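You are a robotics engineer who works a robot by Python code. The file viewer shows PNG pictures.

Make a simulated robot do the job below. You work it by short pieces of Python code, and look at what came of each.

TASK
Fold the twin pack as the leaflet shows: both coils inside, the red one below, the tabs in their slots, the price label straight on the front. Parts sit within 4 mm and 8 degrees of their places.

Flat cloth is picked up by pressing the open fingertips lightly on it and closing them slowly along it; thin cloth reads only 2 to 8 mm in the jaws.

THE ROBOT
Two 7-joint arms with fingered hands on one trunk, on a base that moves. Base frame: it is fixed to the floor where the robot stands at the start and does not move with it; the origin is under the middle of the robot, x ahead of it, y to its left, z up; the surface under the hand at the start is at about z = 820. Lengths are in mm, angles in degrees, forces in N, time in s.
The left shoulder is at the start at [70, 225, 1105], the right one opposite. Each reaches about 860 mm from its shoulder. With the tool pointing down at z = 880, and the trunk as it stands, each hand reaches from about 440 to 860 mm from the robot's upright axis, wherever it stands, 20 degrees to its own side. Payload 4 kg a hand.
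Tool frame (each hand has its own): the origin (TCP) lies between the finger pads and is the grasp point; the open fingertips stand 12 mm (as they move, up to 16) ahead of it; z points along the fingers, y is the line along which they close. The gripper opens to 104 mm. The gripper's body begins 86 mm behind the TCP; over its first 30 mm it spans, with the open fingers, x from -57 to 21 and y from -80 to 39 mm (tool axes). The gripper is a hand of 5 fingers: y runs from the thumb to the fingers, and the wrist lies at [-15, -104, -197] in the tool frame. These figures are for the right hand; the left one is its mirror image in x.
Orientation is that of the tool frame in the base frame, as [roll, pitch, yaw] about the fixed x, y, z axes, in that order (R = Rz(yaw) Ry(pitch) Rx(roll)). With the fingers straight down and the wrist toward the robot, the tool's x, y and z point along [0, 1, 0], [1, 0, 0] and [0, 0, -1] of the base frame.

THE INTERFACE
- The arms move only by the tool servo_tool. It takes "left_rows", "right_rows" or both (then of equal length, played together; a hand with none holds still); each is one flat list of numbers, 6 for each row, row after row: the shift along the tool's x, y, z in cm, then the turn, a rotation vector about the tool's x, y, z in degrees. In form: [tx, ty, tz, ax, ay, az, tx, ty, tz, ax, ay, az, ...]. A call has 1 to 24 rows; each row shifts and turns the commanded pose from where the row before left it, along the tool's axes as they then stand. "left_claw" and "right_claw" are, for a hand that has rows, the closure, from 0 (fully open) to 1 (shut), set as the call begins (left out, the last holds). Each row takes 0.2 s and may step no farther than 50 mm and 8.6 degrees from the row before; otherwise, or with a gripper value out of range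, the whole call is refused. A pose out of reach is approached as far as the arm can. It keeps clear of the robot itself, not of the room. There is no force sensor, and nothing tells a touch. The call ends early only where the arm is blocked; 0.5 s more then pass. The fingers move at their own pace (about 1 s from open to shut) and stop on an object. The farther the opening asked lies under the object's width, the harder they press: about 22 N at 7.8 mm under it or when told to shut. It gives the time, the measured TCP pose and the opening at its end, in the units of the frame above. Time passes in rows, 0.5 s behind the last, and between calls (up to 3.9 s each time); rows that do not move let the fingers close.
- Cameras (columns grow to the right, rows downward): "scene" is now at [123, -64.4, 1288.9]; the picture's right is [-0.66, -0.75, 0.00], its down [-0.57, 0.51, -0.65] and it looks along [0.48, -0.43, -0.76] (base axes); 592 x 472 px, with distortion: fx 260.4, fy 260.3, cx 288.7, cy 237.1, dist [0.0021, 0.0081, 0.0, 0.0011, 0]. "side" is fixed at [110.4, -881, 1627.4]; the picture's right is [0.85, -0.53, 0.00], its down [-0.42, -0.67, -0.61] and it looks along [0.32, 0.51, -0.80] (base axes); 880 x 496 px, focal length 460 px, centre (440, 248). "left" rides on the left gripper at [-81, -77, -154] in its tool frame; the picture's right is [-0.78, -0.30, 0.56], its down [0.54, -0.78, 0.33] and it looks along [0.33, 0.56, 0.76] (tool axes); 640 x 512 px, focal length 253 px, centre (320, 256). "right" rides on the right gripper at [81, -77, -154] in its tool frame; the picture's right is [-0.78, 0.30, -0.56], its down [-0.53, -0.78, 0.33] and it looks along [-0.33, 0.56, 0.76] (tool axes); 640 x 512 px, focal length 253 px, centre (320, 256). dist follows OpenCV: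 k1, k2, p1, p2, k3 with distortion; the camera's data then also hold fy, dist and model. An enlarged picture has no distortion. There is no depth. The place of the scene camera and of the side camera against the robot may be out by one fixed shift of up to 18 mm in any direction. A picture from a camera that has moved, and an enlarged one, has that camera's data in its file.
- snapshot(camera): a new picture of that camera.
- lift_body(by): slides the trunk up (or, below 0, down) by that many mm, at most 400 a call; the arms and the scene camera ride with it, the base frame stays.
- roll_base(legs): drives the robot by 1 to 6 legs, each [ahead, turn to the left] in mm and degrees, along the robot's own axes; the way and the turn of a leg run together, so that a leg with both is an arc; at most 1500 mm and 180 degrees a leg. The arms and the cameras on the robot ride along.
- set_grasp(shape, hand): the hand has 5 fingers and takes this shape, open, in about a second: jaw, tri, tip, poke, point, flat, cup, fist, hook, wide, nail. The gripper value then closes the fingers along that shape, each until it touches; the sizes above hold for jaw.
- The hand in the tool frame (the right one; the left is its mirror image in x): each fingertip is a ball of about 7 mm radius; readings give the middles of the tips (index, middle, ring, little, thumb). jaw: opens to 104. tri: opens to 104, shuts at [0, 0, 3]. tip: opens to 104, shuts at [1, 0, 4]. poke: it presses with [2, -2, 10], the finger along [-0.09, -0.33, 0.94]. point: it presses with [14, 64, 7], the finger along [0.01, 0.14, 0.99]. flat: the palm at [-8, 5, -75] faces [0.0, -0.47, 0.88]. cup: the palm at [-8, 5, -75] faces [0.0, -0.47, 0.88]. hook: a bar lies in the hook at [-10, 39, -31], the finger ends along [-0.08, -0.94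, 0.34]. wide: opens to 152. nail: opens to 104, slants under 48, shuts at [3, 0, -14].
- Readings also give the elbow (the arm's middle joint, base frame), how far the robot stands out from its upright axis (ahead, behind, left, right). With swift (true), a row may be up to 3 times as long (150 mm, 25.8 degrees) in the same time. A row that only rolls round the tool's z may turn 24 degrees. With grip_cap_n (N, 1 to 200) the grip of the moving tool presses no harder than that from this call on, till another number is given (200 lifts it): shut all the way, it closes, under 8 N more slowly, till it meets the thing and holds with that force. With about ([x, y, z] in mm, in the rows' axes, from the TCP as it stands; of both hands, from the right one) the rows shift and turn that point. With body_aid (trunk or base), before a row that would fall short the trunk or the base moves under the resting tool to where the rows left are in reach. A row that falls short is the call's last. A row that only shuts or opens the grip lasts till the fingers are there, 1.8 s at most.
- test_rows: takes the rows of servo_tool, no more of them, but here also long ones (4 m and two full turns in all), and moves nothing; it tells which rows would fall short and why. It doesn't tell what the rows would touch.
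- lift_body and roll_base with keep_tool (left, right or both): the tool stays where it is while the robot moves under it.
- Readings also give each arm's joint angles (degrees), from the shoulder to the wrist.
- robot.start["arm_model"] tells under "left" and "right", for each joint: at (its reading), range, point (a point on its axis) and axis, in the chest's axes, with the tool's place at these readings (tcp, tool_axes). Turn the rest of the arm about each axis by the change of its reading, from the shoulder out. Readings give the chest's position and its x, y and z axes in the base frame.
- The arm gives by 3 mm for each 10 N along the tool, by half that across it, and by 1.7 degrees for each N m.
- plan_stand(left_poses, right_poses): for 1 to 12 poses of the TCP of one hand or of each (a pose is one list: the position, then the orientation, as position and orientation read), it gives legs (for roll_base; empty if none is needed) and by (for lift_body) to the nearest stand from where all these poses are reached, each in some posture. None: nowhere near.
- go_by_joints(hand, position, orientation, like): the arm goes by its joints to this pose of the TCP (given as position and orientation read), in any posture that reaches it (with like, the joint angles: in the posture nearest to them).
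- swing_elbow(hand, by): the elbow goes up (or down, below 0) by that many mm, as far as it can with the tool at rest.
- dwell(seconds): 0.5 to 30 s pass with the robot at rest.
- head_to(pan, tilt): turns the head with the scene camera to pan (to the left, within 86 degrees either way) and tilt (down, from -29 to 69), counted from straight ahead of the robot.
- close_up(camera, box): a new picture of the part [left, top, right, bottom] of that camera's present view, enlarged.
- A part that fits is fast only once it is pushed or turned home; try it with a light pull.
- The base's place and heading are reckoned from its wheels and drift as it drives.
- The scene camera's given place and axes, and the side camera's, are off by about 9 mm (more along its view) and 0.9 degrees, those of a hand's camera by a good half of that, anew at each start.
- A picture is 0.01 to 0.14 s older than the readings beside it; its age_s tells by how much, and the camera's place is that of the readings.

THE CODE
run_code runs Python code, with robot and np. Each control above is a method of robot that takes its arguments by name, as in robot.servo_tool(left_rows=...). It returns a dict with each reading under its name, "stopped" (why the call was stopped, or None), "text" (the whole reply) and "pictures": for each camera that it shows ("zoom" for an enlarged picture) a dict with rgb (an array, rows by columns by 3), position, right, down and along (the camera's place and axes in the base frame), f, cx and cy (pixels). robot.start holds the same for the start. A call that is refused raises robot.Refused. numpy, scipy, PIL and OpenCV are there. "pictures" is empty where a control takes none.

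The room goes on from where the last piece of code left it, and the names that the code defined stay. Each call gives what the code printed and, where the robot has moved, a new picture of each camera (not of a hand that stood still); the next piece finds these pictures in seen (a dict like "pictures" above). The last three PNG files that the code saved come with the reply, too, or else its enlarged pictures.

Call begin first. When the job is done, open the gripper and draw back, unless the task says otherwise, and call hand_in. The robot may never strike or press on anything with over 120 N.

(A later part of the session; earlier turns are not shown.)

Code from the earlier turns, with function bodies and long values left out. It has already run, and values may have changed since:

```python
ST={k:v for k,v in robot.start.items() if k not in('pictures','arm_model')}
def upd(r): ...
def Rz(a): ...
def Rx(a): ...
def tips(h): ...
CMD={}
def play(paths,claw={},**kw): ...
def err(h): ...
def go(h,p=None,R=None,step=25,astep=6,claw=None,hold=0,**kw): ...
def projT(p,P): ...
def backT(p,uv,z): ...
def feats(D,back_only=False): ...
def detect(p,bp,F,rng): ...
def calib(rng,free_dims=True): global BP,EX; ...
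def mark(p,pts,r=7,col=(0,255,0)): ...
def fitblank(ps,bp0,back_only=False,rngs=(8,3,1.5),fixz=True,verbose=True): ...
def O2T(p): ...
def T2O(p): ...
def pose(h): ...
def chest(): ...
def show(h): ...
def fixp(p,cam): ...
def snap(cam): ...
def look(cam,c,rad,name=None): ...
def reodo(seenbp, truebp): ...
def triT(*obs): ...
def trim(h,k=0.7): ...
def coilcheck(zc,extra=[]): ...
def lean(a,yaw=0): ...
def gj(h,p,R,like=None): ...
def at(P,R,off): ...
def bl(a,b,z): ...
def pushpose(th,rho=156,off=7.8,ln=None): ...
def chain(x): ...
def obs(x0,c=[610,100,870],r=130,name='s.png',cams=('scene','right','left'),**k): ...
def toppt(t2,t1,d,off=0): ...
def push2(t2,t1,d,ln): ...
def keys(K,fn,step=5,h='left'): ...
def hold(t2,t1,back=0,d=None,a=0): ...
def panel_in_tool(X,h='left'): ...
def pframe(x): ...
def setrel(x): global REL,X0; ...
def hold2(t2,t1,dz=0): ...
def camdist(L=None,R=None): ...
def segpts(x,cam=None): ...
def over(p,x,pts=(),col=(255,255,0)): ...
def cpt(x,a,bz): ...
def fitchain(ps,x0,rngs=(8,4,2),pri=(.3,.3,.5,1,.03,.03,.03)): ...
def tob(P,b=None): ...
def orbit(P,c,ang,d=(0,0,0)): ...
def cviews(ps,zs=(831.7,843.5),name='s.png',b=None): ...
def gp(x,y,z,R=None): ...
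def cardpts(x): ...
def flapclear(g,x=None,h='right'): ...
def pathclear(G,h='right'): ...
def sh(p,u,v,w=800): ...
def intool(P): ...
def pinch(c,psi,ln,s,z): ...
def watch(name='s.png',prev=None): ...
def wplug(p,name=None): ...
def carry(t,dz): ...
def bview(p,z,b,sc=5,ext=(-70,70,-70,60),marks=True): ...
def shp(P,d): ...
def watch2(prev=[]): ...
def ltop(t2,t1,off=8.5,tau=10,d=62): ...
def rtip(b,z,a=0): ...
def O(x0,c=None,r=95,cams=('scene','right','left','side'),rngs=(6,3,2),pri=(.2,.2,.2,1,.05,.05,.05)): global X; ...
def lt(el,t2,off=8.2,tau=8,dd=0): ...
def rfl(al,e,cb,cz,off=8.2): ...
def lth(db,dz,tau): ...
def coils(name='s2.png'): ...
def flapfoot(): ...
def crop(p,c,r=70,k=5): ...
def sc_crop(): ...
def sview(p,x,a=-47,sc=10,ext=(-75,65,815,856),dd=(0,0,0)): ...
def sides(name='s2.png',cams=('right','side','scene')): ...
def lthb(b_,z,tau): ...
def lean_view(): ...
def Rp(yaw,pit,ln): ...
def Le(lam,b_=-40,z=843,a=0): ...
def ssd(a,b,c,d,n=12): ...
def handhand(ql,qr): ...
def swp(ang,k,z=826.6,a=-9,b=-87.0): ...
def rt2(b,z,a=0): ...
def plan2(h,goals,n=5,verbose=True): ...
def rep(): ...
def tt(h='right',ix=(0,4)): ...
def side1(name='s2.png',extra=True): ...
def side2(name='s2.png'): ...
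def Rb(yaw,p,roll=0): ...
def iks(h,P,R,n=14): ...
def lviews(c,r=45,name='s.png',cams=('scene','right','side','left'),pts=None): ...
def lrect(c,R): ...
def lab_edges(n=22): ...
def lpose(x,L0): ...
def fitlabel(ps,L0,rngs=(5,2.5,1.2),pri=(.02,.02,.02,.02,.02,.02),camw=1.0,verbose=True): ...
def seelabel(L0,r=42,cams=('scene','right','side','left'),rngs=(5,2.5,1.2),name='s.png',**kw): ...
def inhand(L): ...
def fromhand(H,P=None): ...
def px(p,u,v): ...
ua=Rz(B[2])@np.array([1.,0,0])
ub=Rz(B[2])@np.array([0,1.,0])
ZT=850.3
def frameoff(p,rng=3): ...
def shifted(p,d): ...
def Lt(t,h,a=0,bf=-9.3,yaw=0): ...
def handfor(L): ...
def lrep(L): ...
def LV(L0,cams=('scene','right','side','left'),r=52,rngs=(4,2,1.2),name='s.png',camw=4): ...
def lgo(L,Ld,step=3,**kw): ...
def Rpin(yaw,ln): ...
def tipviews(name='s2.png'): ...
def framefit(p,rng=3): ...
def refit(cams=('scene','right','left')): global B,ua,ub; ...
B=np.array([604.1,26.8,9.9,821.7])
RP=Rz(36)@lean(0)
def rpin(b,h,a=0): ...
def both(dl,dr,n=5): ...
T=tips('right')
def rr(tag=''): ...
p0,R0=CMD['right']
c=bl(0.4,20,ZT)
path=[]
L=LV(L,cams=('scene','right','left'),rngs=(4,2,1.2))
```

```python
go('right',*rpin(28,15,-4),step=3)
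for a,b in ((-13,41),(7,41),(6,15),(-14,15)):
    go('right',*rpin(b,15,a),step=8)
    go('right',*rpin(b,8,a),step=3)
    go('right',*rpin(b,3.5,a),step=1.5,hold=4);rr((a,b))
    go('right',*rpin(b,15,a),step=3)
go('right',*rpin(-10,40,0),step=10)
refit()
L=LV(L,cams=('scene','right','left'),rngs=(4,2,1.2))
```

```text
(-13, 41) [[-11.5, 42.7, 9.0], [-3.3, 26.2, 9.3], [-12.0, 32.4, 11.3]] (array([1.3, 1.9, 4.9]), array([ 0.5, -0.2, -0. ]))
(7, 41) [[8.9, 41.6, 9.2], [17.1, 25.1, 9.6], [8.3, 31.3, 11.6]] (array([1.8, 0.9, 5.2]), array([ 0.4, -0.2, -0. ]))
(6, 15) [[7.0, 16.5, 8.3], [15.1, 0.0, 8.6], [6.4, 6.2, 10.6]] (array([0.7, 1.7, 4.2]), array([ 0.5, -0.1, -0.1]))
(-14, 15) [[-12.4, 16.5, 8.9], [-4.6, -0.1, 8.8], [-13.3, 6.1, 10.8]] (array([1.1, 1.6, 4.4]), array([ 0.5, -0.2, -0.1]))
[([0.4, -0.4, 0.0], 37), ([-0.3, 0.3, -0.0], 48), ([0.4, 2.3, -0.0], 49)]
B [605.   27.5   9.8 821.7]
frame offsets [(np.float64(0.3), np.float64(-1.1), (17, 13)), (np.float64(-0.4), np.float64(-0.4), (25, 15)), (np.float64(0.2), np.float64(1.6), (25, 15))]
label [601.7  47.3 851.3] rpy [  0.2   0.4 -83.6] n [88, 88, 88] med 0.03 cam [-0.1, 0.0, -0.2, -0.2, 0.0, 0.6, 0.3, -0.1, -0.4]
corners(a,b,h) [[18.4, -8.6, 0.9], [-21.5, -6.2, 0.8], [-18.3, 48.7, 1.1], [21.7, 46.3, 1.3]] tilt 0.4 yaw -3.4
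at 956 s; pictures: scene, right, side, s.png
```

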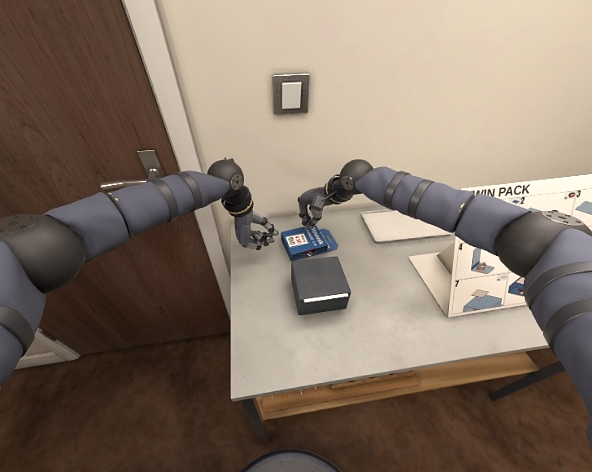

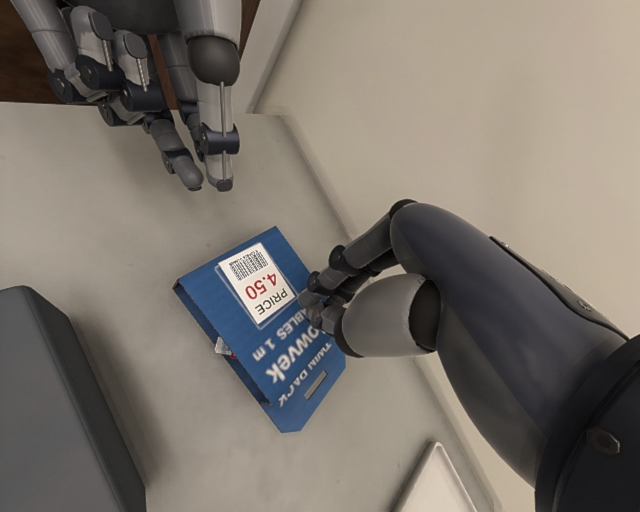

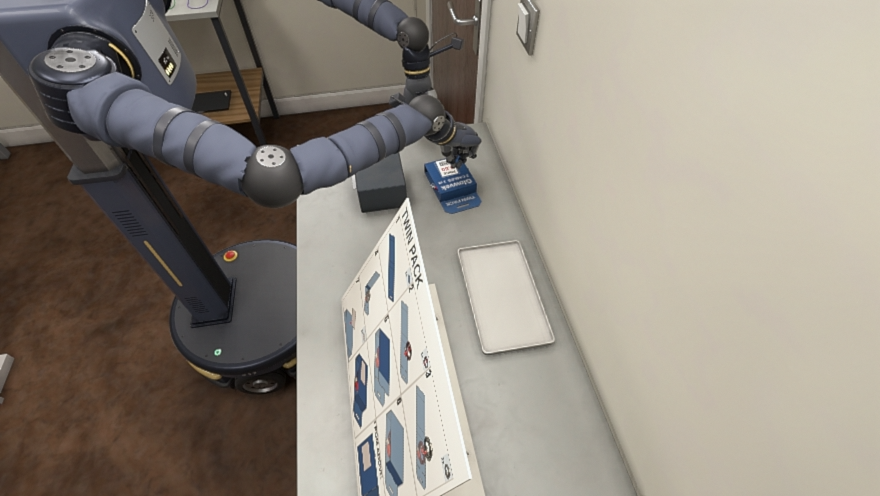

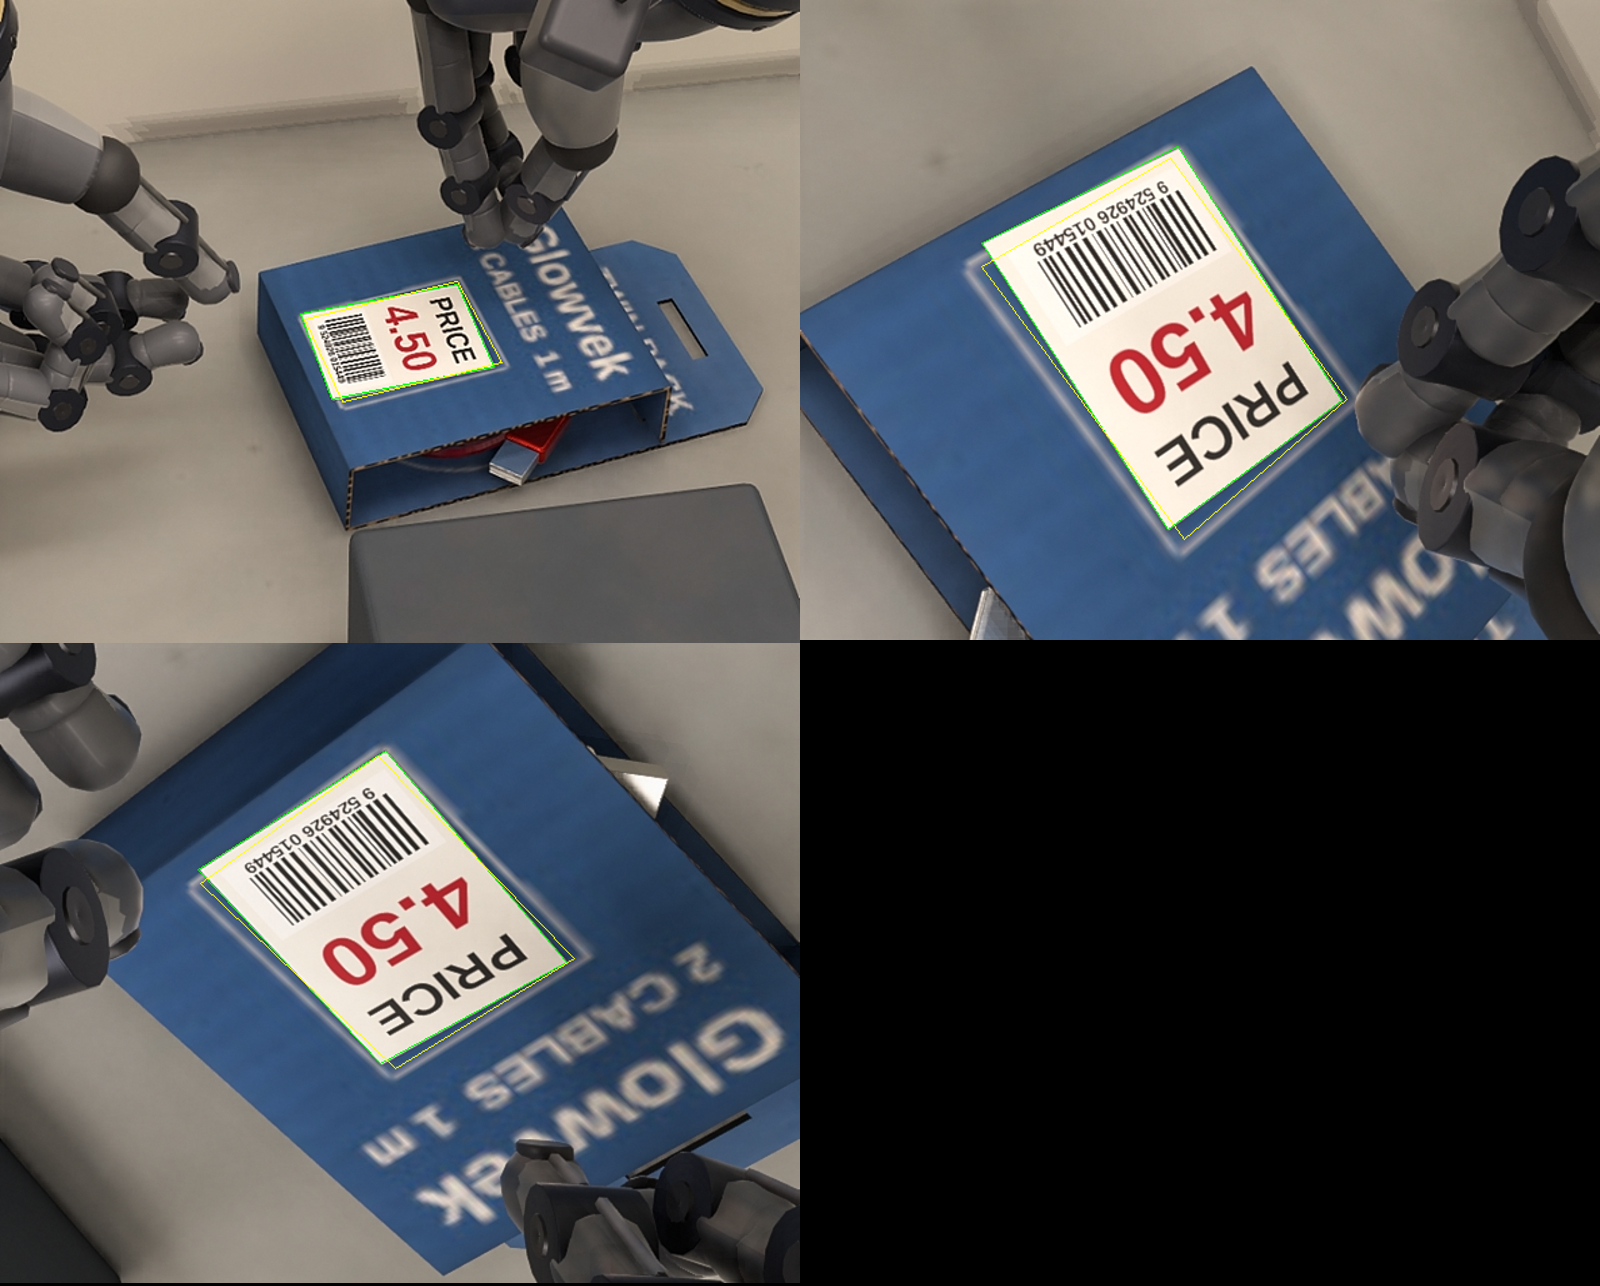

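```python
B0=B.copy()
go('right',*rpin(28,15,-6),step=8)
go('right',*rpin(28,8,-6),step=3)
go('right',*rpin(28,5.0,-6),step=1.5,hold=1);rr()
go('right',*rpin(28,5.0,0),step=0.75,hold=1);rr()
go('right',*rpin(28,15,-1),step=2)
go('right',*rpin(-10,40,0),step=10)
refit();refit()
print('pack moved',B-B0)
L=LV(Lt(0,0.8,-1.5,-7.5,-3.4),cams=('scene','right','left'),rngs=(4,2,1.2))
```

```text
[[-6.5, 28.1, 8.3], [2.2, 10.7, 8.4], [-6.5, 16.9, 10.4]] (array([ 0.2, -0.8,  2.5]), array([ 0.4, -0.1, -0. ]))
 [[-0.1, 28.6, 9.5], [8.2, 11.9, 9.3], [-0.6, 18.1, 11.4]] (array([-0. ,  0.4,  3.5]), array([ 0.5, -0. ,  0.1]))
[([0.5, -1.1, 0.1], 37), ([-0.4, -0.4, 0.0], 48), ([0.4, 1.6, 0.0], 49)]
B [605.2  27.6   9.8 821.7]
[([0.4, -1.2, 0.0], 37), ([-0.5, -0.4, -0.1], 48), ([0.2, 1.6, -0.0], 49)]
B [605.2  27.6   9.8 821.7]
pack moved [ 0.2  0.1 -0.   0. ]
frame offsets [(np.float64(0.3), np.float64(-1.2), (18, 13)), (np.float64(-0.6), np.float64(-0.4), (25, 15)), (np.float64(0.2), np.float64(1.6), (25, 15))]
label [602.   47.4 851.1] rpy [  0.2   0.4 -83.6] n [88, 88, 88] med 0.03 cam [-0.1, 0.1, -0.1, -0.1, 0.0, 0.4, 0.2, -0.1, -0.3]
corners(a,b,h) [[18.5, -8.6, 0.7], [-21.4, -6.2, 0.5], [-18.1, 48.7, 0.9], [21.8, 46.3, 1.0]] tilt 0.4 yaw -3.4
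at 965 s; pictures: scene, side, s.png
```

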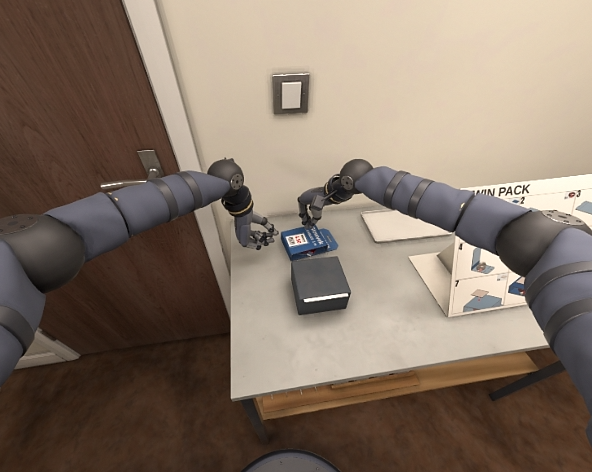

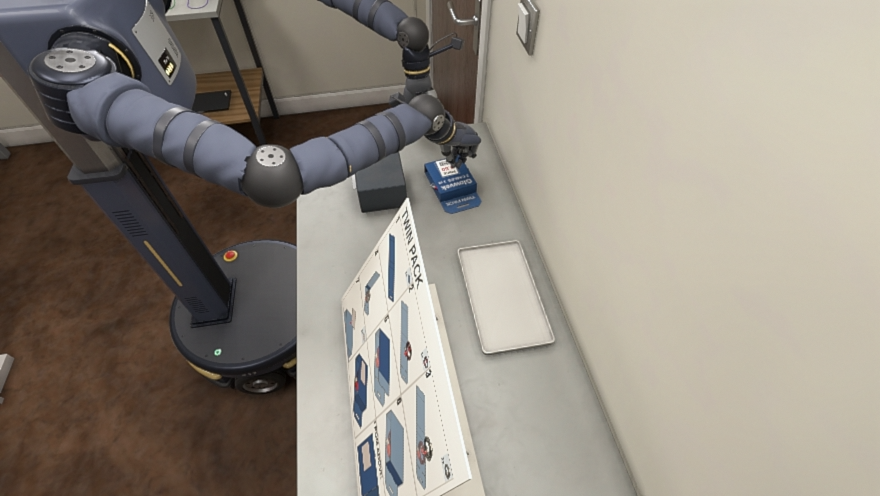

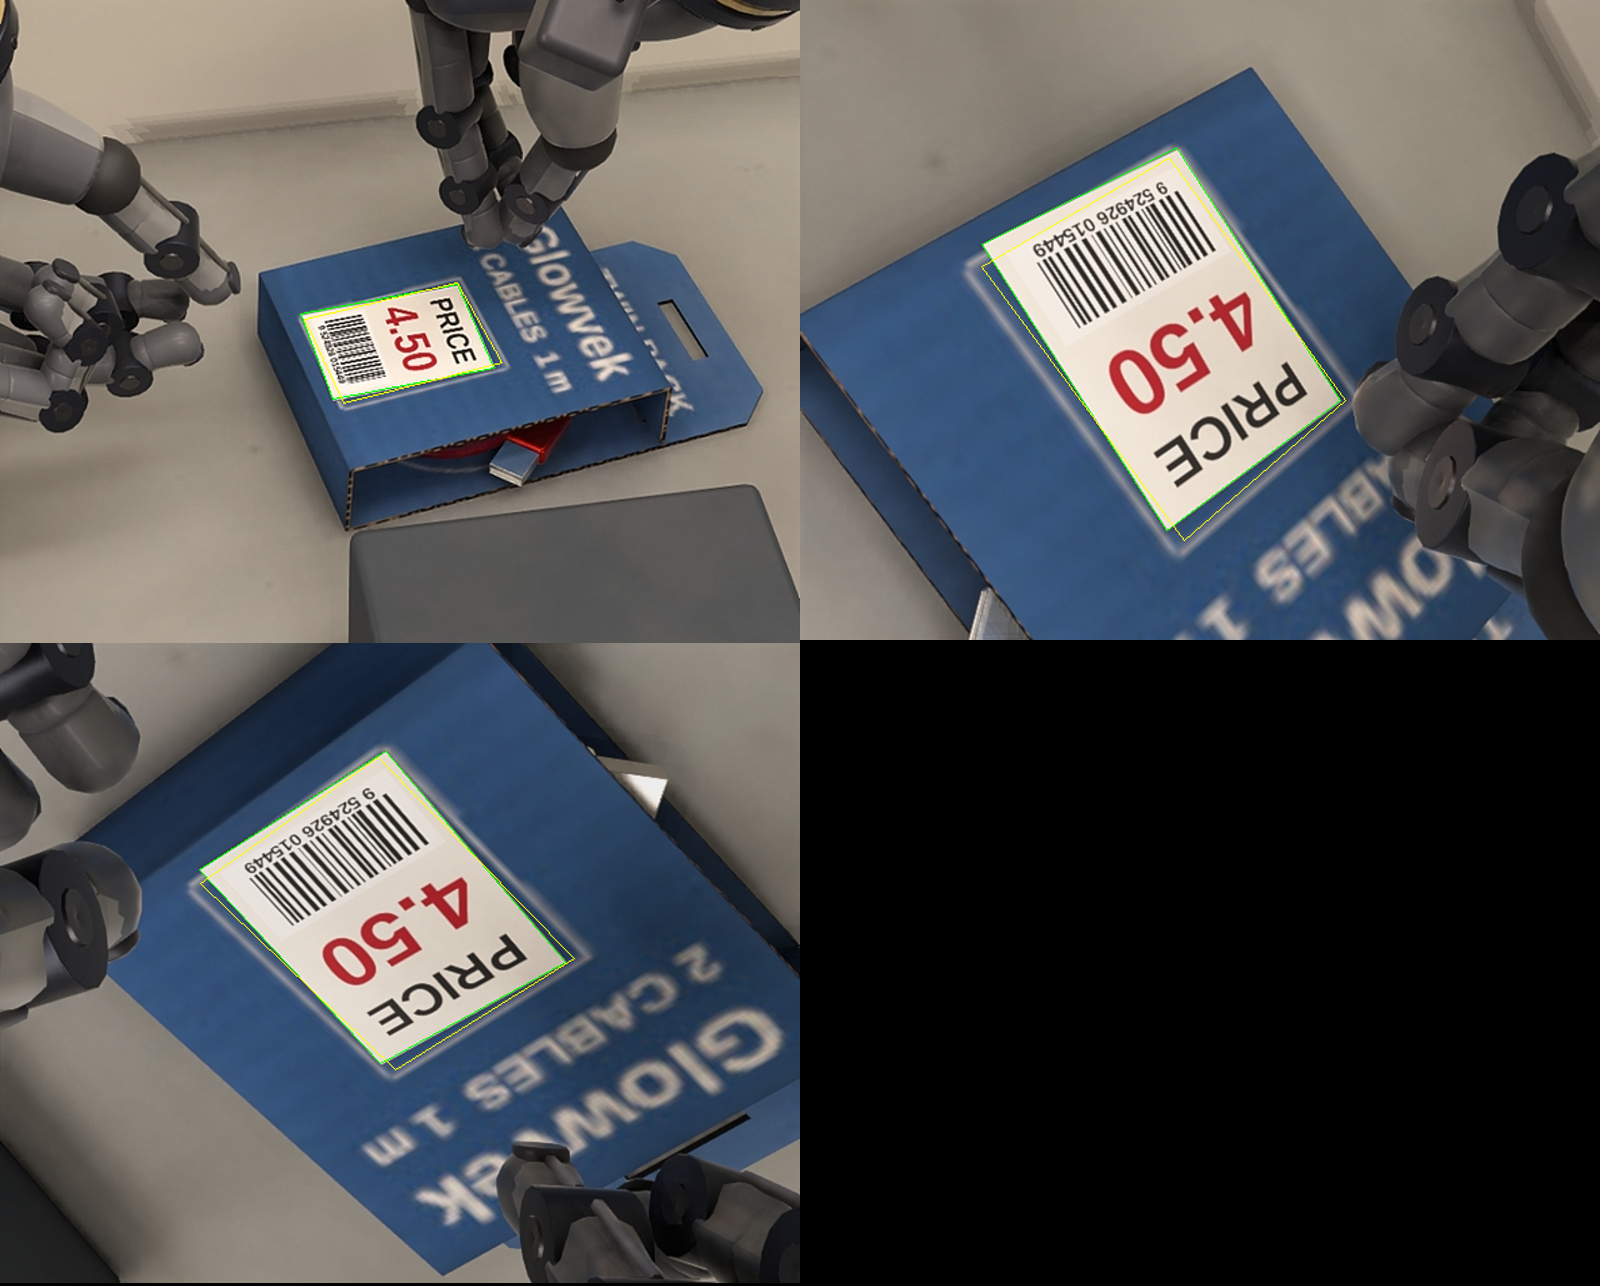

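```python
PX=np.array([14,64,0.])
for ln in (0,-8,8):
    R=Rz(36)@lean(ln);print(ln,R[:,2].round(2));print(plan2('right',[at(bl(0,20,ZT+75),R,PX),at(bl(0,20,ZT+6),R,PX)],verbose=True))
```

```text
0 [ 0.  0. -1.]
[ 77.  43. -85.  87.  75. -49.   9.] e 0.0 elb [ 243. -271. 1149.] {'leaflet': (88, 'fore'), 'disp': (106, 'palm'), 'table': (131, 'palm'), 'wall': (117, 'palm'), 'stand': (258, 'upper'), 'hh': (95, 'wrist', 'cam')}
[ 70.  40. -87.  82.  71. -42.   8.] e 0.0 elb [ 243. -261. 1119.] {'leaflet': (83, 'fore'), 'disp': (53, 'palm'), 'table': (86, 'palm'), 'wall': (158, 'palm'), 'stand': (229, 'fore'), 'hh': (116, 'wrist', 'palm')}
{'leaflet': (83, 'fore'), 'disp': (53, 'palm'), 'table': (86, 'palm'), 'wall': (117, 'palm'), 'stand': (229, 'fore'), 'hh': (95, 'wrist', 'cam')}
-8 [-0.1  0.1 -1. ]
[ 74.  42. -81.  82.  86. -49.   1.] e 0.0 elb [ 242. -270. 1141.] {'leaflet': (78, 'fore'), 'disp': (105, 'palm'), 'table': (130, 'palm'), 'wall': (115, 'palm'), 'stand': (257, 'upper'), 'hh': (98, 'wrist', 'cam')}
[ 68.  40. -83.  77.  85. -42.  -2.] e 0.0 elb [ 241. -259. 1110.] {'leaflet': (67, 'fore'), 'disp': (55, 'palm'), 'table': (81, 'palm'), 'wall': (151, 'palm'), 'stand': (216, 'wrist'), 'hh': (127, 'wrist', 'palm')}
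{'leaflet': (67, 'fore'), 'disp': (55, 'palm'), 'table': (81, 'palm'), 'wall': (115, 'palm'), 'stand': (216, 'wrist'), 'hh': (98, 'wrist', 'cam')}
8 [ 0.1 -0.1 -1. ]
[ 78.  42. -87.  91.  63. -51.  16.] e 0.0 elb [ 246. -270. 1154.] {'leaflet': (91, 'fore'), 'disp': (104, 'palm'), 'table': (132, 'palm'), 'wall': (118, 'palm'), 'stand': (260, 'upper'), 'hh': (93, 'wrist', 'cam')}
[ 71.  40. -89.  87.  58. -44.  18.] e 0.0 elb [ 245. -260. 1123.] {'leaflet': (97, 'fore'), 'disp': (50, 'palm'), 'table': (90, 'palm'), 'wall': (165, 'palm'), 'stand': (235, 'fore'), 'hh': (105, 'wrist', 'palm')}
{'leaflet': (91, 'fore'), 'disp': (50, 'palm'), 'table': (90, 'palm'), 'wall': (118, 'palm'), 'stand': (235, 'fore'), 'hh': (93, 'wrist', 'cam')}
at 965 s; pictures: none, as the robot has not moved
```

```python
RQ=RP@Rx(-10);print(RQ[:,2])
print(plan2('right',[at(bl(0,20,ZT+80),RQ,PX),at(bl(0,20,ZT+6),RQ,PX)]))
go('right',*at(bl(0,20,ZT+80),RQ,PX),step=12)
go('right',claw=0,hold=5)
upd(robot.set_grasp(shape='point',hand='right'))
go('right',hold=3)
print(tt('right',0) if False else ST['right_fingertips'] if 'right_fingertips' in ST else [k for k in ST])
rr()
print([(tob(p,B)-[0,0,ZT]).round(1).tolist() for p in tips('right')])
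look('scene',bl(-20,0,900),110,'s.png');
```

```text
[ 0.1  0.1 -1. ]
[ 71.  47. -83.  92.  68. -38.  12.] e 0.0 elb [ 220. -291. 1132.] {'leaflet': (84, 'fore'), 'disp': (94, 'palm'), 'table': (130, 'palm'), 'wall': (119, 'palm'), 'stand': (247, 'fore'), 'hh': (99, 'wrist', 'cam')}
[ 65.  44. -85.  86.  64. -30.  11.] e 0.0 elb [ 220. -278. 1101.] {'leaflet': (74, 'fore'), 'disp': (30, 'palm'), 'table': (75, 'palm'), 'wall': (170, 'palm'), 'stand': (199, 'fore'), 'hh': (125, 'wrist', 'palm')}
{'leaflet': (74, 'fore'), 'disp': (30, 'palm'), 'table': (75, 'palm'), 'wall': (119, 'palm'), 'stand': (199, 'fore'), 'hh': (99, 'wrist', 'cam')}
[[14.6, 58.4, 3.0], [-9.9, -7.6, -57.7], [-24.3, -10.1, -62.0], [-36.7, -9.9, -67.3], [17.9, 31.5, -26.9]]
 [[-1.6, 19.7, 77.6], [-58.5, -35.5, 126.1], [-31.4, 8.8, 102.5]] (array([2.7, 2. , 1.7]), array([-0. ,  0.2, -0.1]))
[[-1.6, 19.7, 77.6], [-58.5, -35.5, 126.1], [-55.1, -49.8, 129.9], [-50.2, -61.3, 135.2], [-31.4, 8.8, 102.5]]
at 975 s; pictures: scene, right, side, s.png
```

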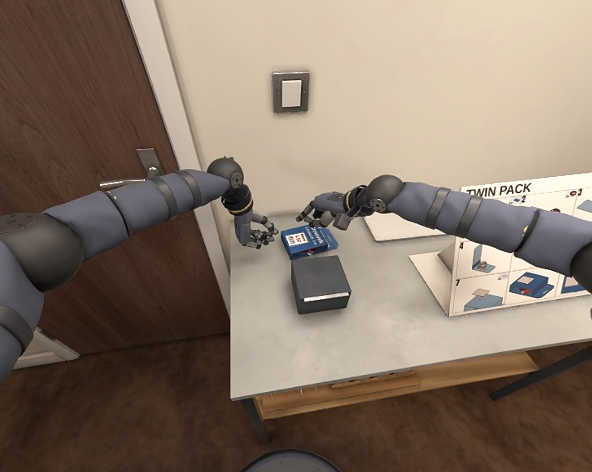

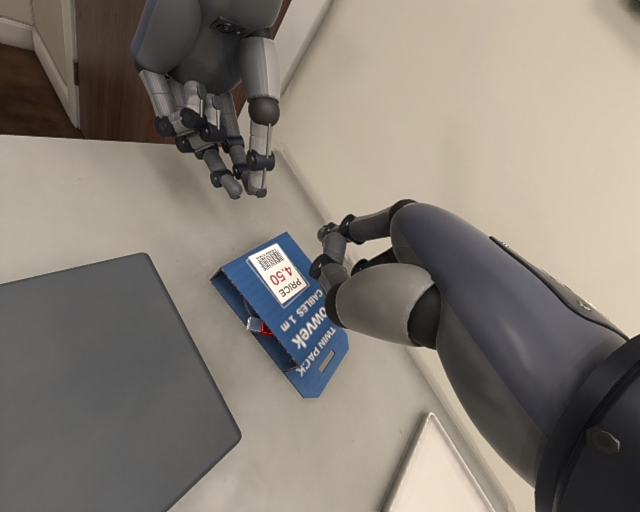

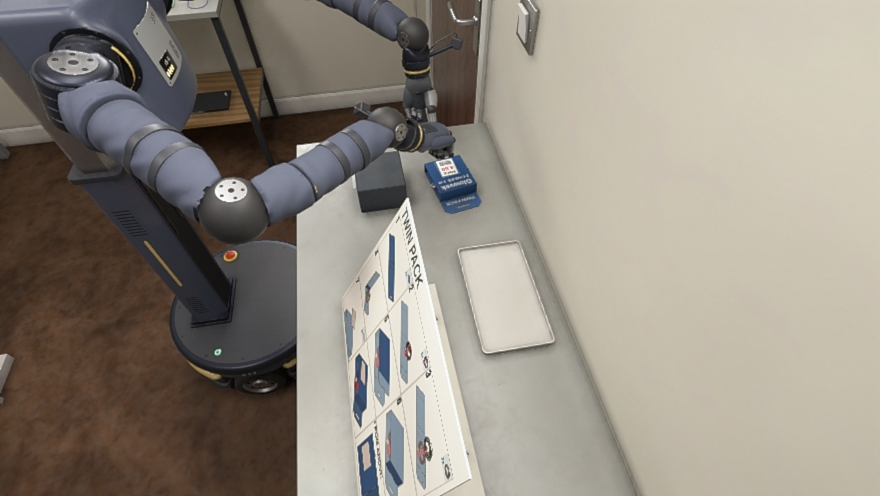

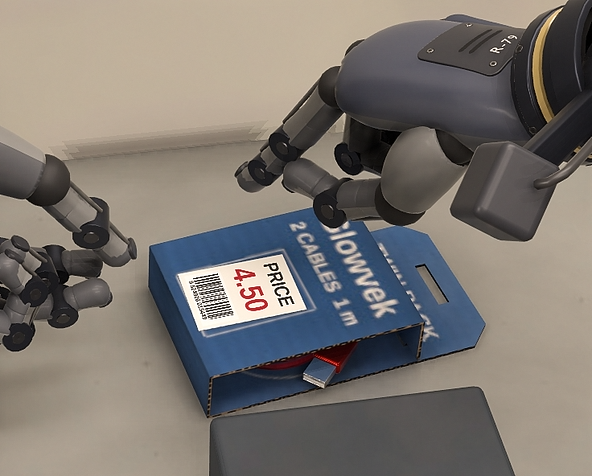

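```python
PX=np.array([14.6,58.4,3.0])
def rpt(a,b,h): return at(bl(a,b,ZT+h),RQ,PX)
go('right',*rpt(3,20,30),step=10);rr()
go('right',*rpt(3,20,12),step=4,hold=1);rr()
for h in (9,8,7,6,5):
    go('right',*rpt(3,20,h),step=1,hold=1);rr(h)
L=LV(L,cams=('scene','right','left'),rngs=(4,2,1.2));tipviews()
```

```text
[[4.6, 21.2, 30.8], [-52.3, -34.0, 79.3], [-25.2, 10.3, 55.7]] (array([1.3, 1.5, 1. ]), array([-0. ,  0.2, -0.1]))
 [[4.2, 20.7, 14.3], [-52.7, -34.5, 62.8], [-25.6, 9.8, 39.2]] (array([0.9, 1. , 2.5]), array([-0. ,  0.2, -0.1]))
9 [[4.9, 20.2, 11.1], [-52.0, -35.0, 59.6], [-24.9, 9.2, 36.0]] (array([1.7, 0.6, 2.3]), array([-0. ,  0.2, -0.1]))
8 [[2.9, 20.8, 10.1], [-54.0, -34.5, 58.6], [-26.9, 9.7, 35.0]] (array([-0.4,  0.8,  2.3]), array([ 0. ,  0.3, -0.1]))
7 [[3.1, 21.1, 9.4], [-53.8, -34.1, 57.9], [-26.7, 10.2, 34.3]] (array([-0.2,  1.2,  2.6]), array([-0. ,  0.2, -0.1]))
6 [[5.1, 20.5, 8.2], [-51.7, -34.7, 56.7], [-24.7, 9.6, 33.1]] (array([1.9, 0.9, 2.4]), array([-0. ,  0.2, -0.1]))
5 [[5.2, 20.6, 8.4], [-51.7, -34.6, 56.8], [-24.6, 9.7, 33.2]] (array([2. , 1.1, 3.5]), array([ 0. ,  0.1, -0.1]))
frame offsets [(np.float64(0.3), np.float64(-1.3), (12, 3)), (np.float64(1.2), np.float64(0.7), (13, 4)), (np.float64(0.3), np.float64(1.6), (25, 10))]
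label [601.9  47.5 851.1] rpy [  0.6   0.5 -83.5] n [46, 46, 65] med 0.04 cam [-0.0, 0.3, -0.0, -0.2, -0.2, 0.2, 0.2, -0.1, -0.2]
corners(a,b,h) [[18.5, -8.5, 0.7], [-21.4, -6.2, 0.3], [-18.2, 48.8, 0.8], [21.7, 46.4, 1.2]] tilt 0.5 yaw -3.3
at 981 s; pictures: scene, right, side, s.png, s2.png
```

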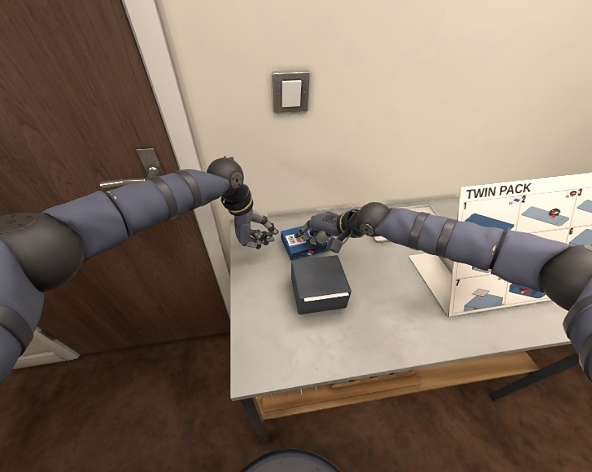

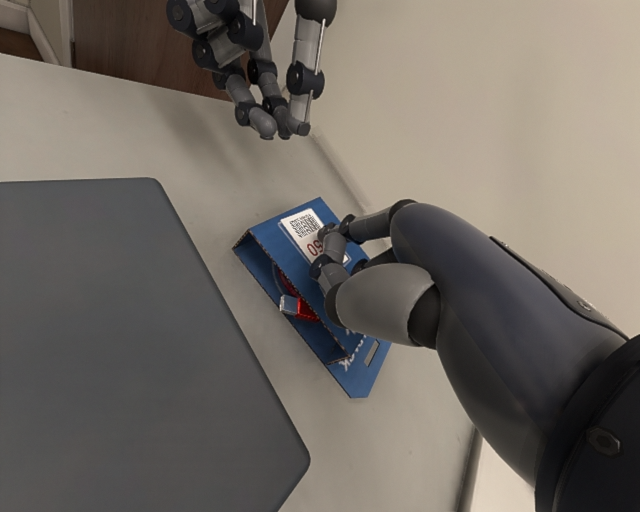

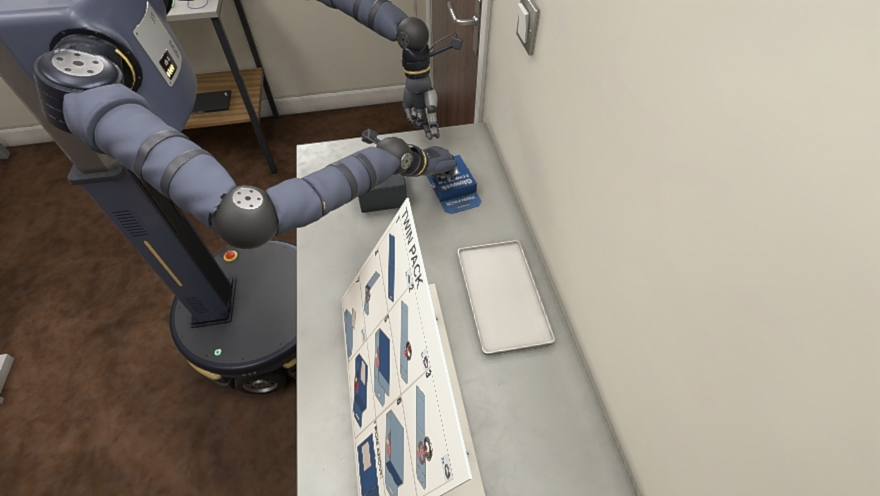

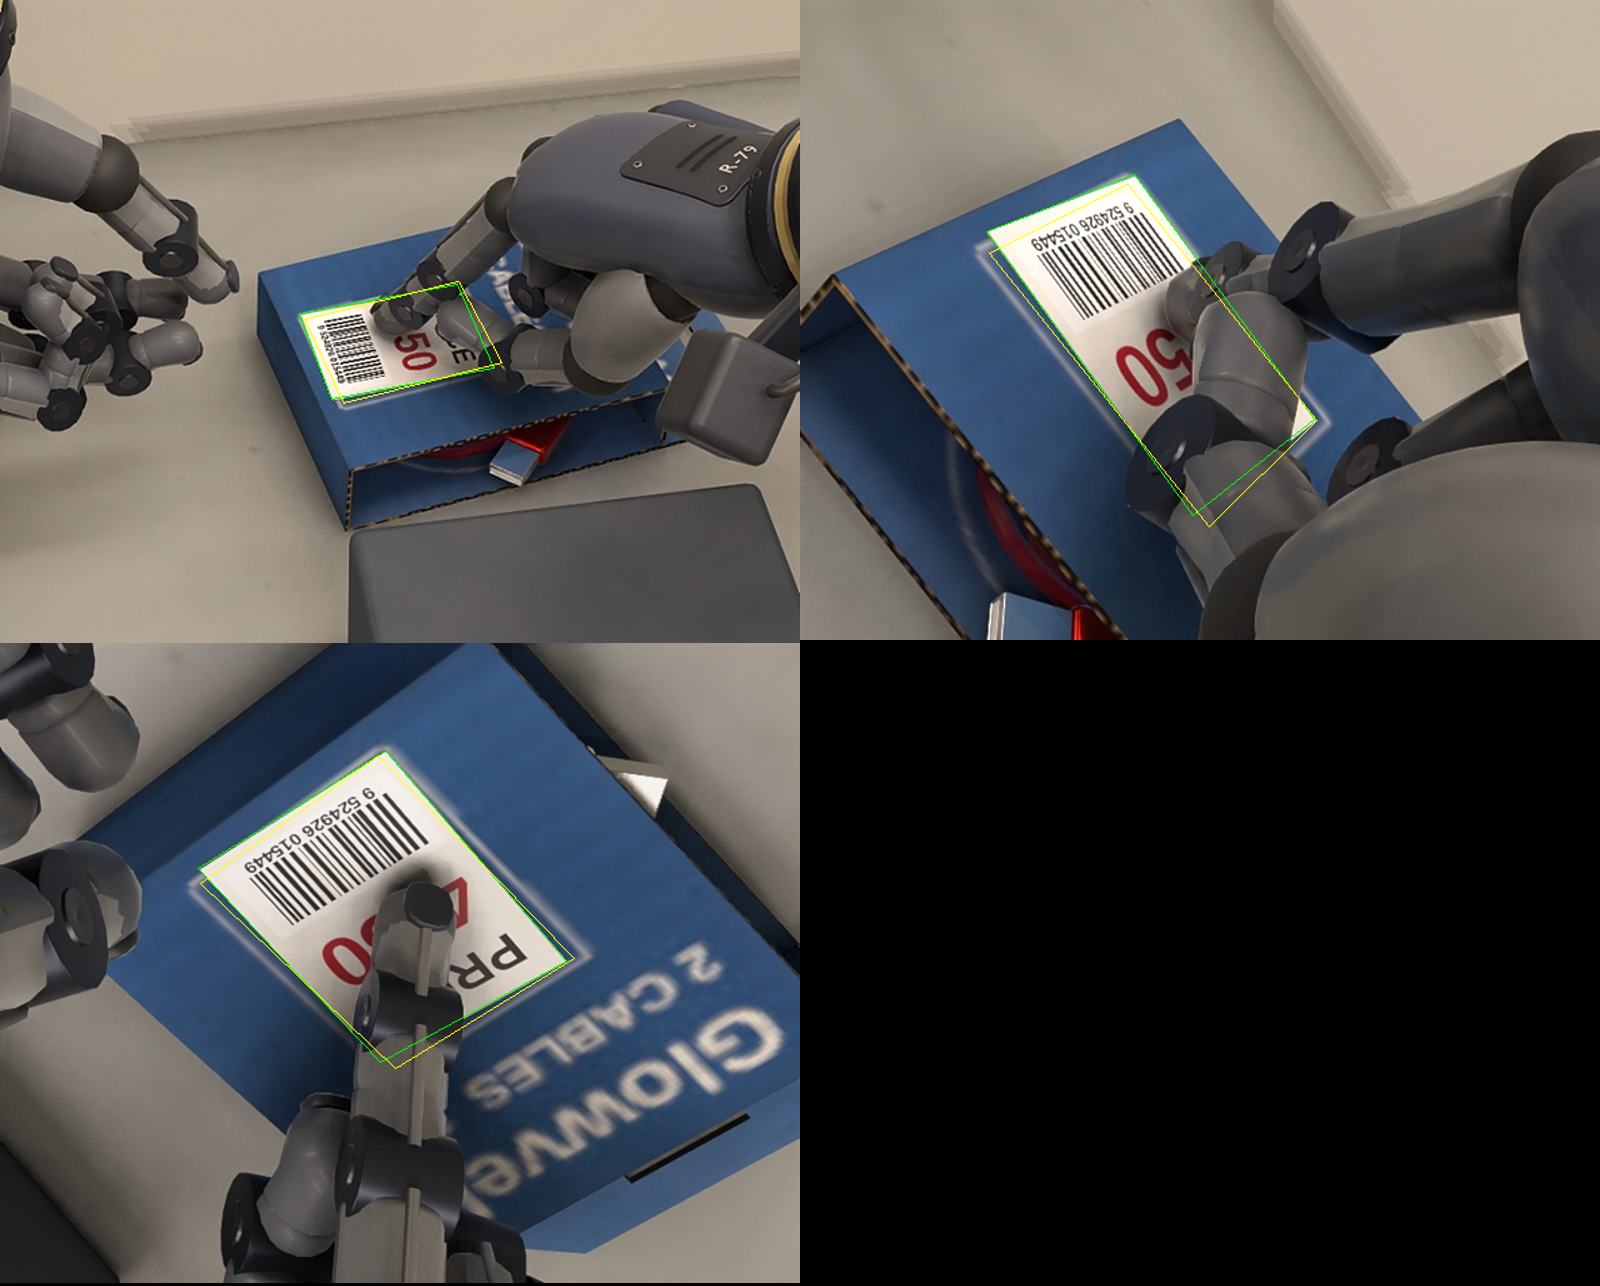

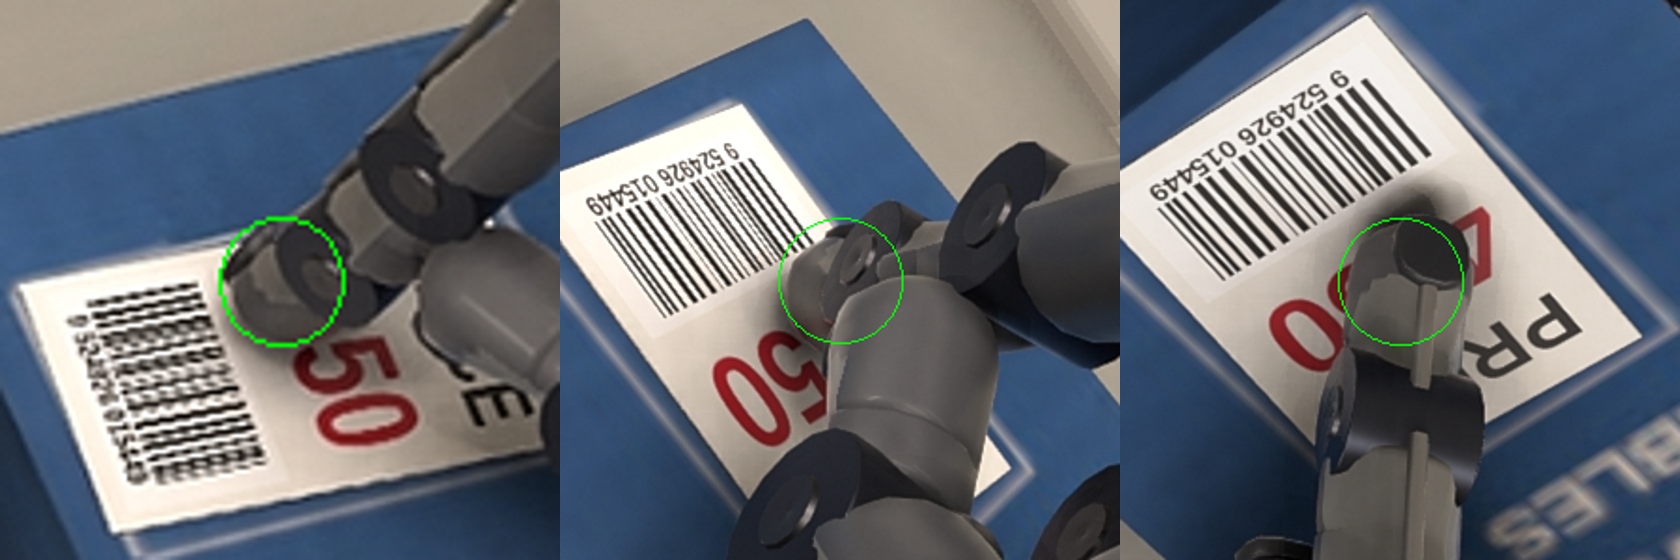

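```python
B0=B.copy()
go('right',*rpt(-1.5,19,4.7),step=0.7,hold=1);rr()
go('right',*rpt(-1.5,19,14),step=2);go('right',*rpt(0,-10,55),step=10)
refit();refit()
print('pack moved',B-B0)
L=LV(Lt(0,0.8,-1.5,-7.5,-3.4),cams=('scene','right','left'),rngs=(5,3,2,1.2))
```

```text
[[4.0, 20.6, 10.7], [-55.8, -35.0, 55.5], [-28.7, 9.2, 31.9]] (array([2.3, 1.7, 2.5]), array([-0. ,  0.2, -0.1]))
[([0.3, -1.1, 0.0], 37), ([-1.5, -0.4, 0.0], 45), ([0.3, 1.7, -0.0], 49)]
B [604.9  27.6   9.8 821.7]
[([0.6, -1.2, -0.0], 37), ([-1.2, -0.4, 0.0], 45), ([0.6, 1.6, -0.0], 49)]
B [604.9  27.6   9.8 821.7]
pack moved [-0.3 -0.   0.   0. ]
frame offsets [(np.float64(0.6), np.float64(-1.2), (18, 13)), (np.float64(-1.2), np.float64(-0.4), (23, 14)), (np.float64(0.6), np.float64(1.7), (25, 15))]
label [601.9  47.3 850.7] rpy [  0.3   0.3 -83.6] n [88, 88, 88] med 0.03 cam [0.0, 0.1, 0.0, 0.0, 0.1, 0.0, -0.1, -0.2, -0.0]
corners(a,b,h) [[18.7, -8.7, 0.4], [-21.2, -6.3, 0.2], [-18.0, 48.6, 0.5], [22.0, 46.2, 0.6]] tilt 0.3 yaw -3.4
at 985 s; pictures: scene, right, side, s.png
```

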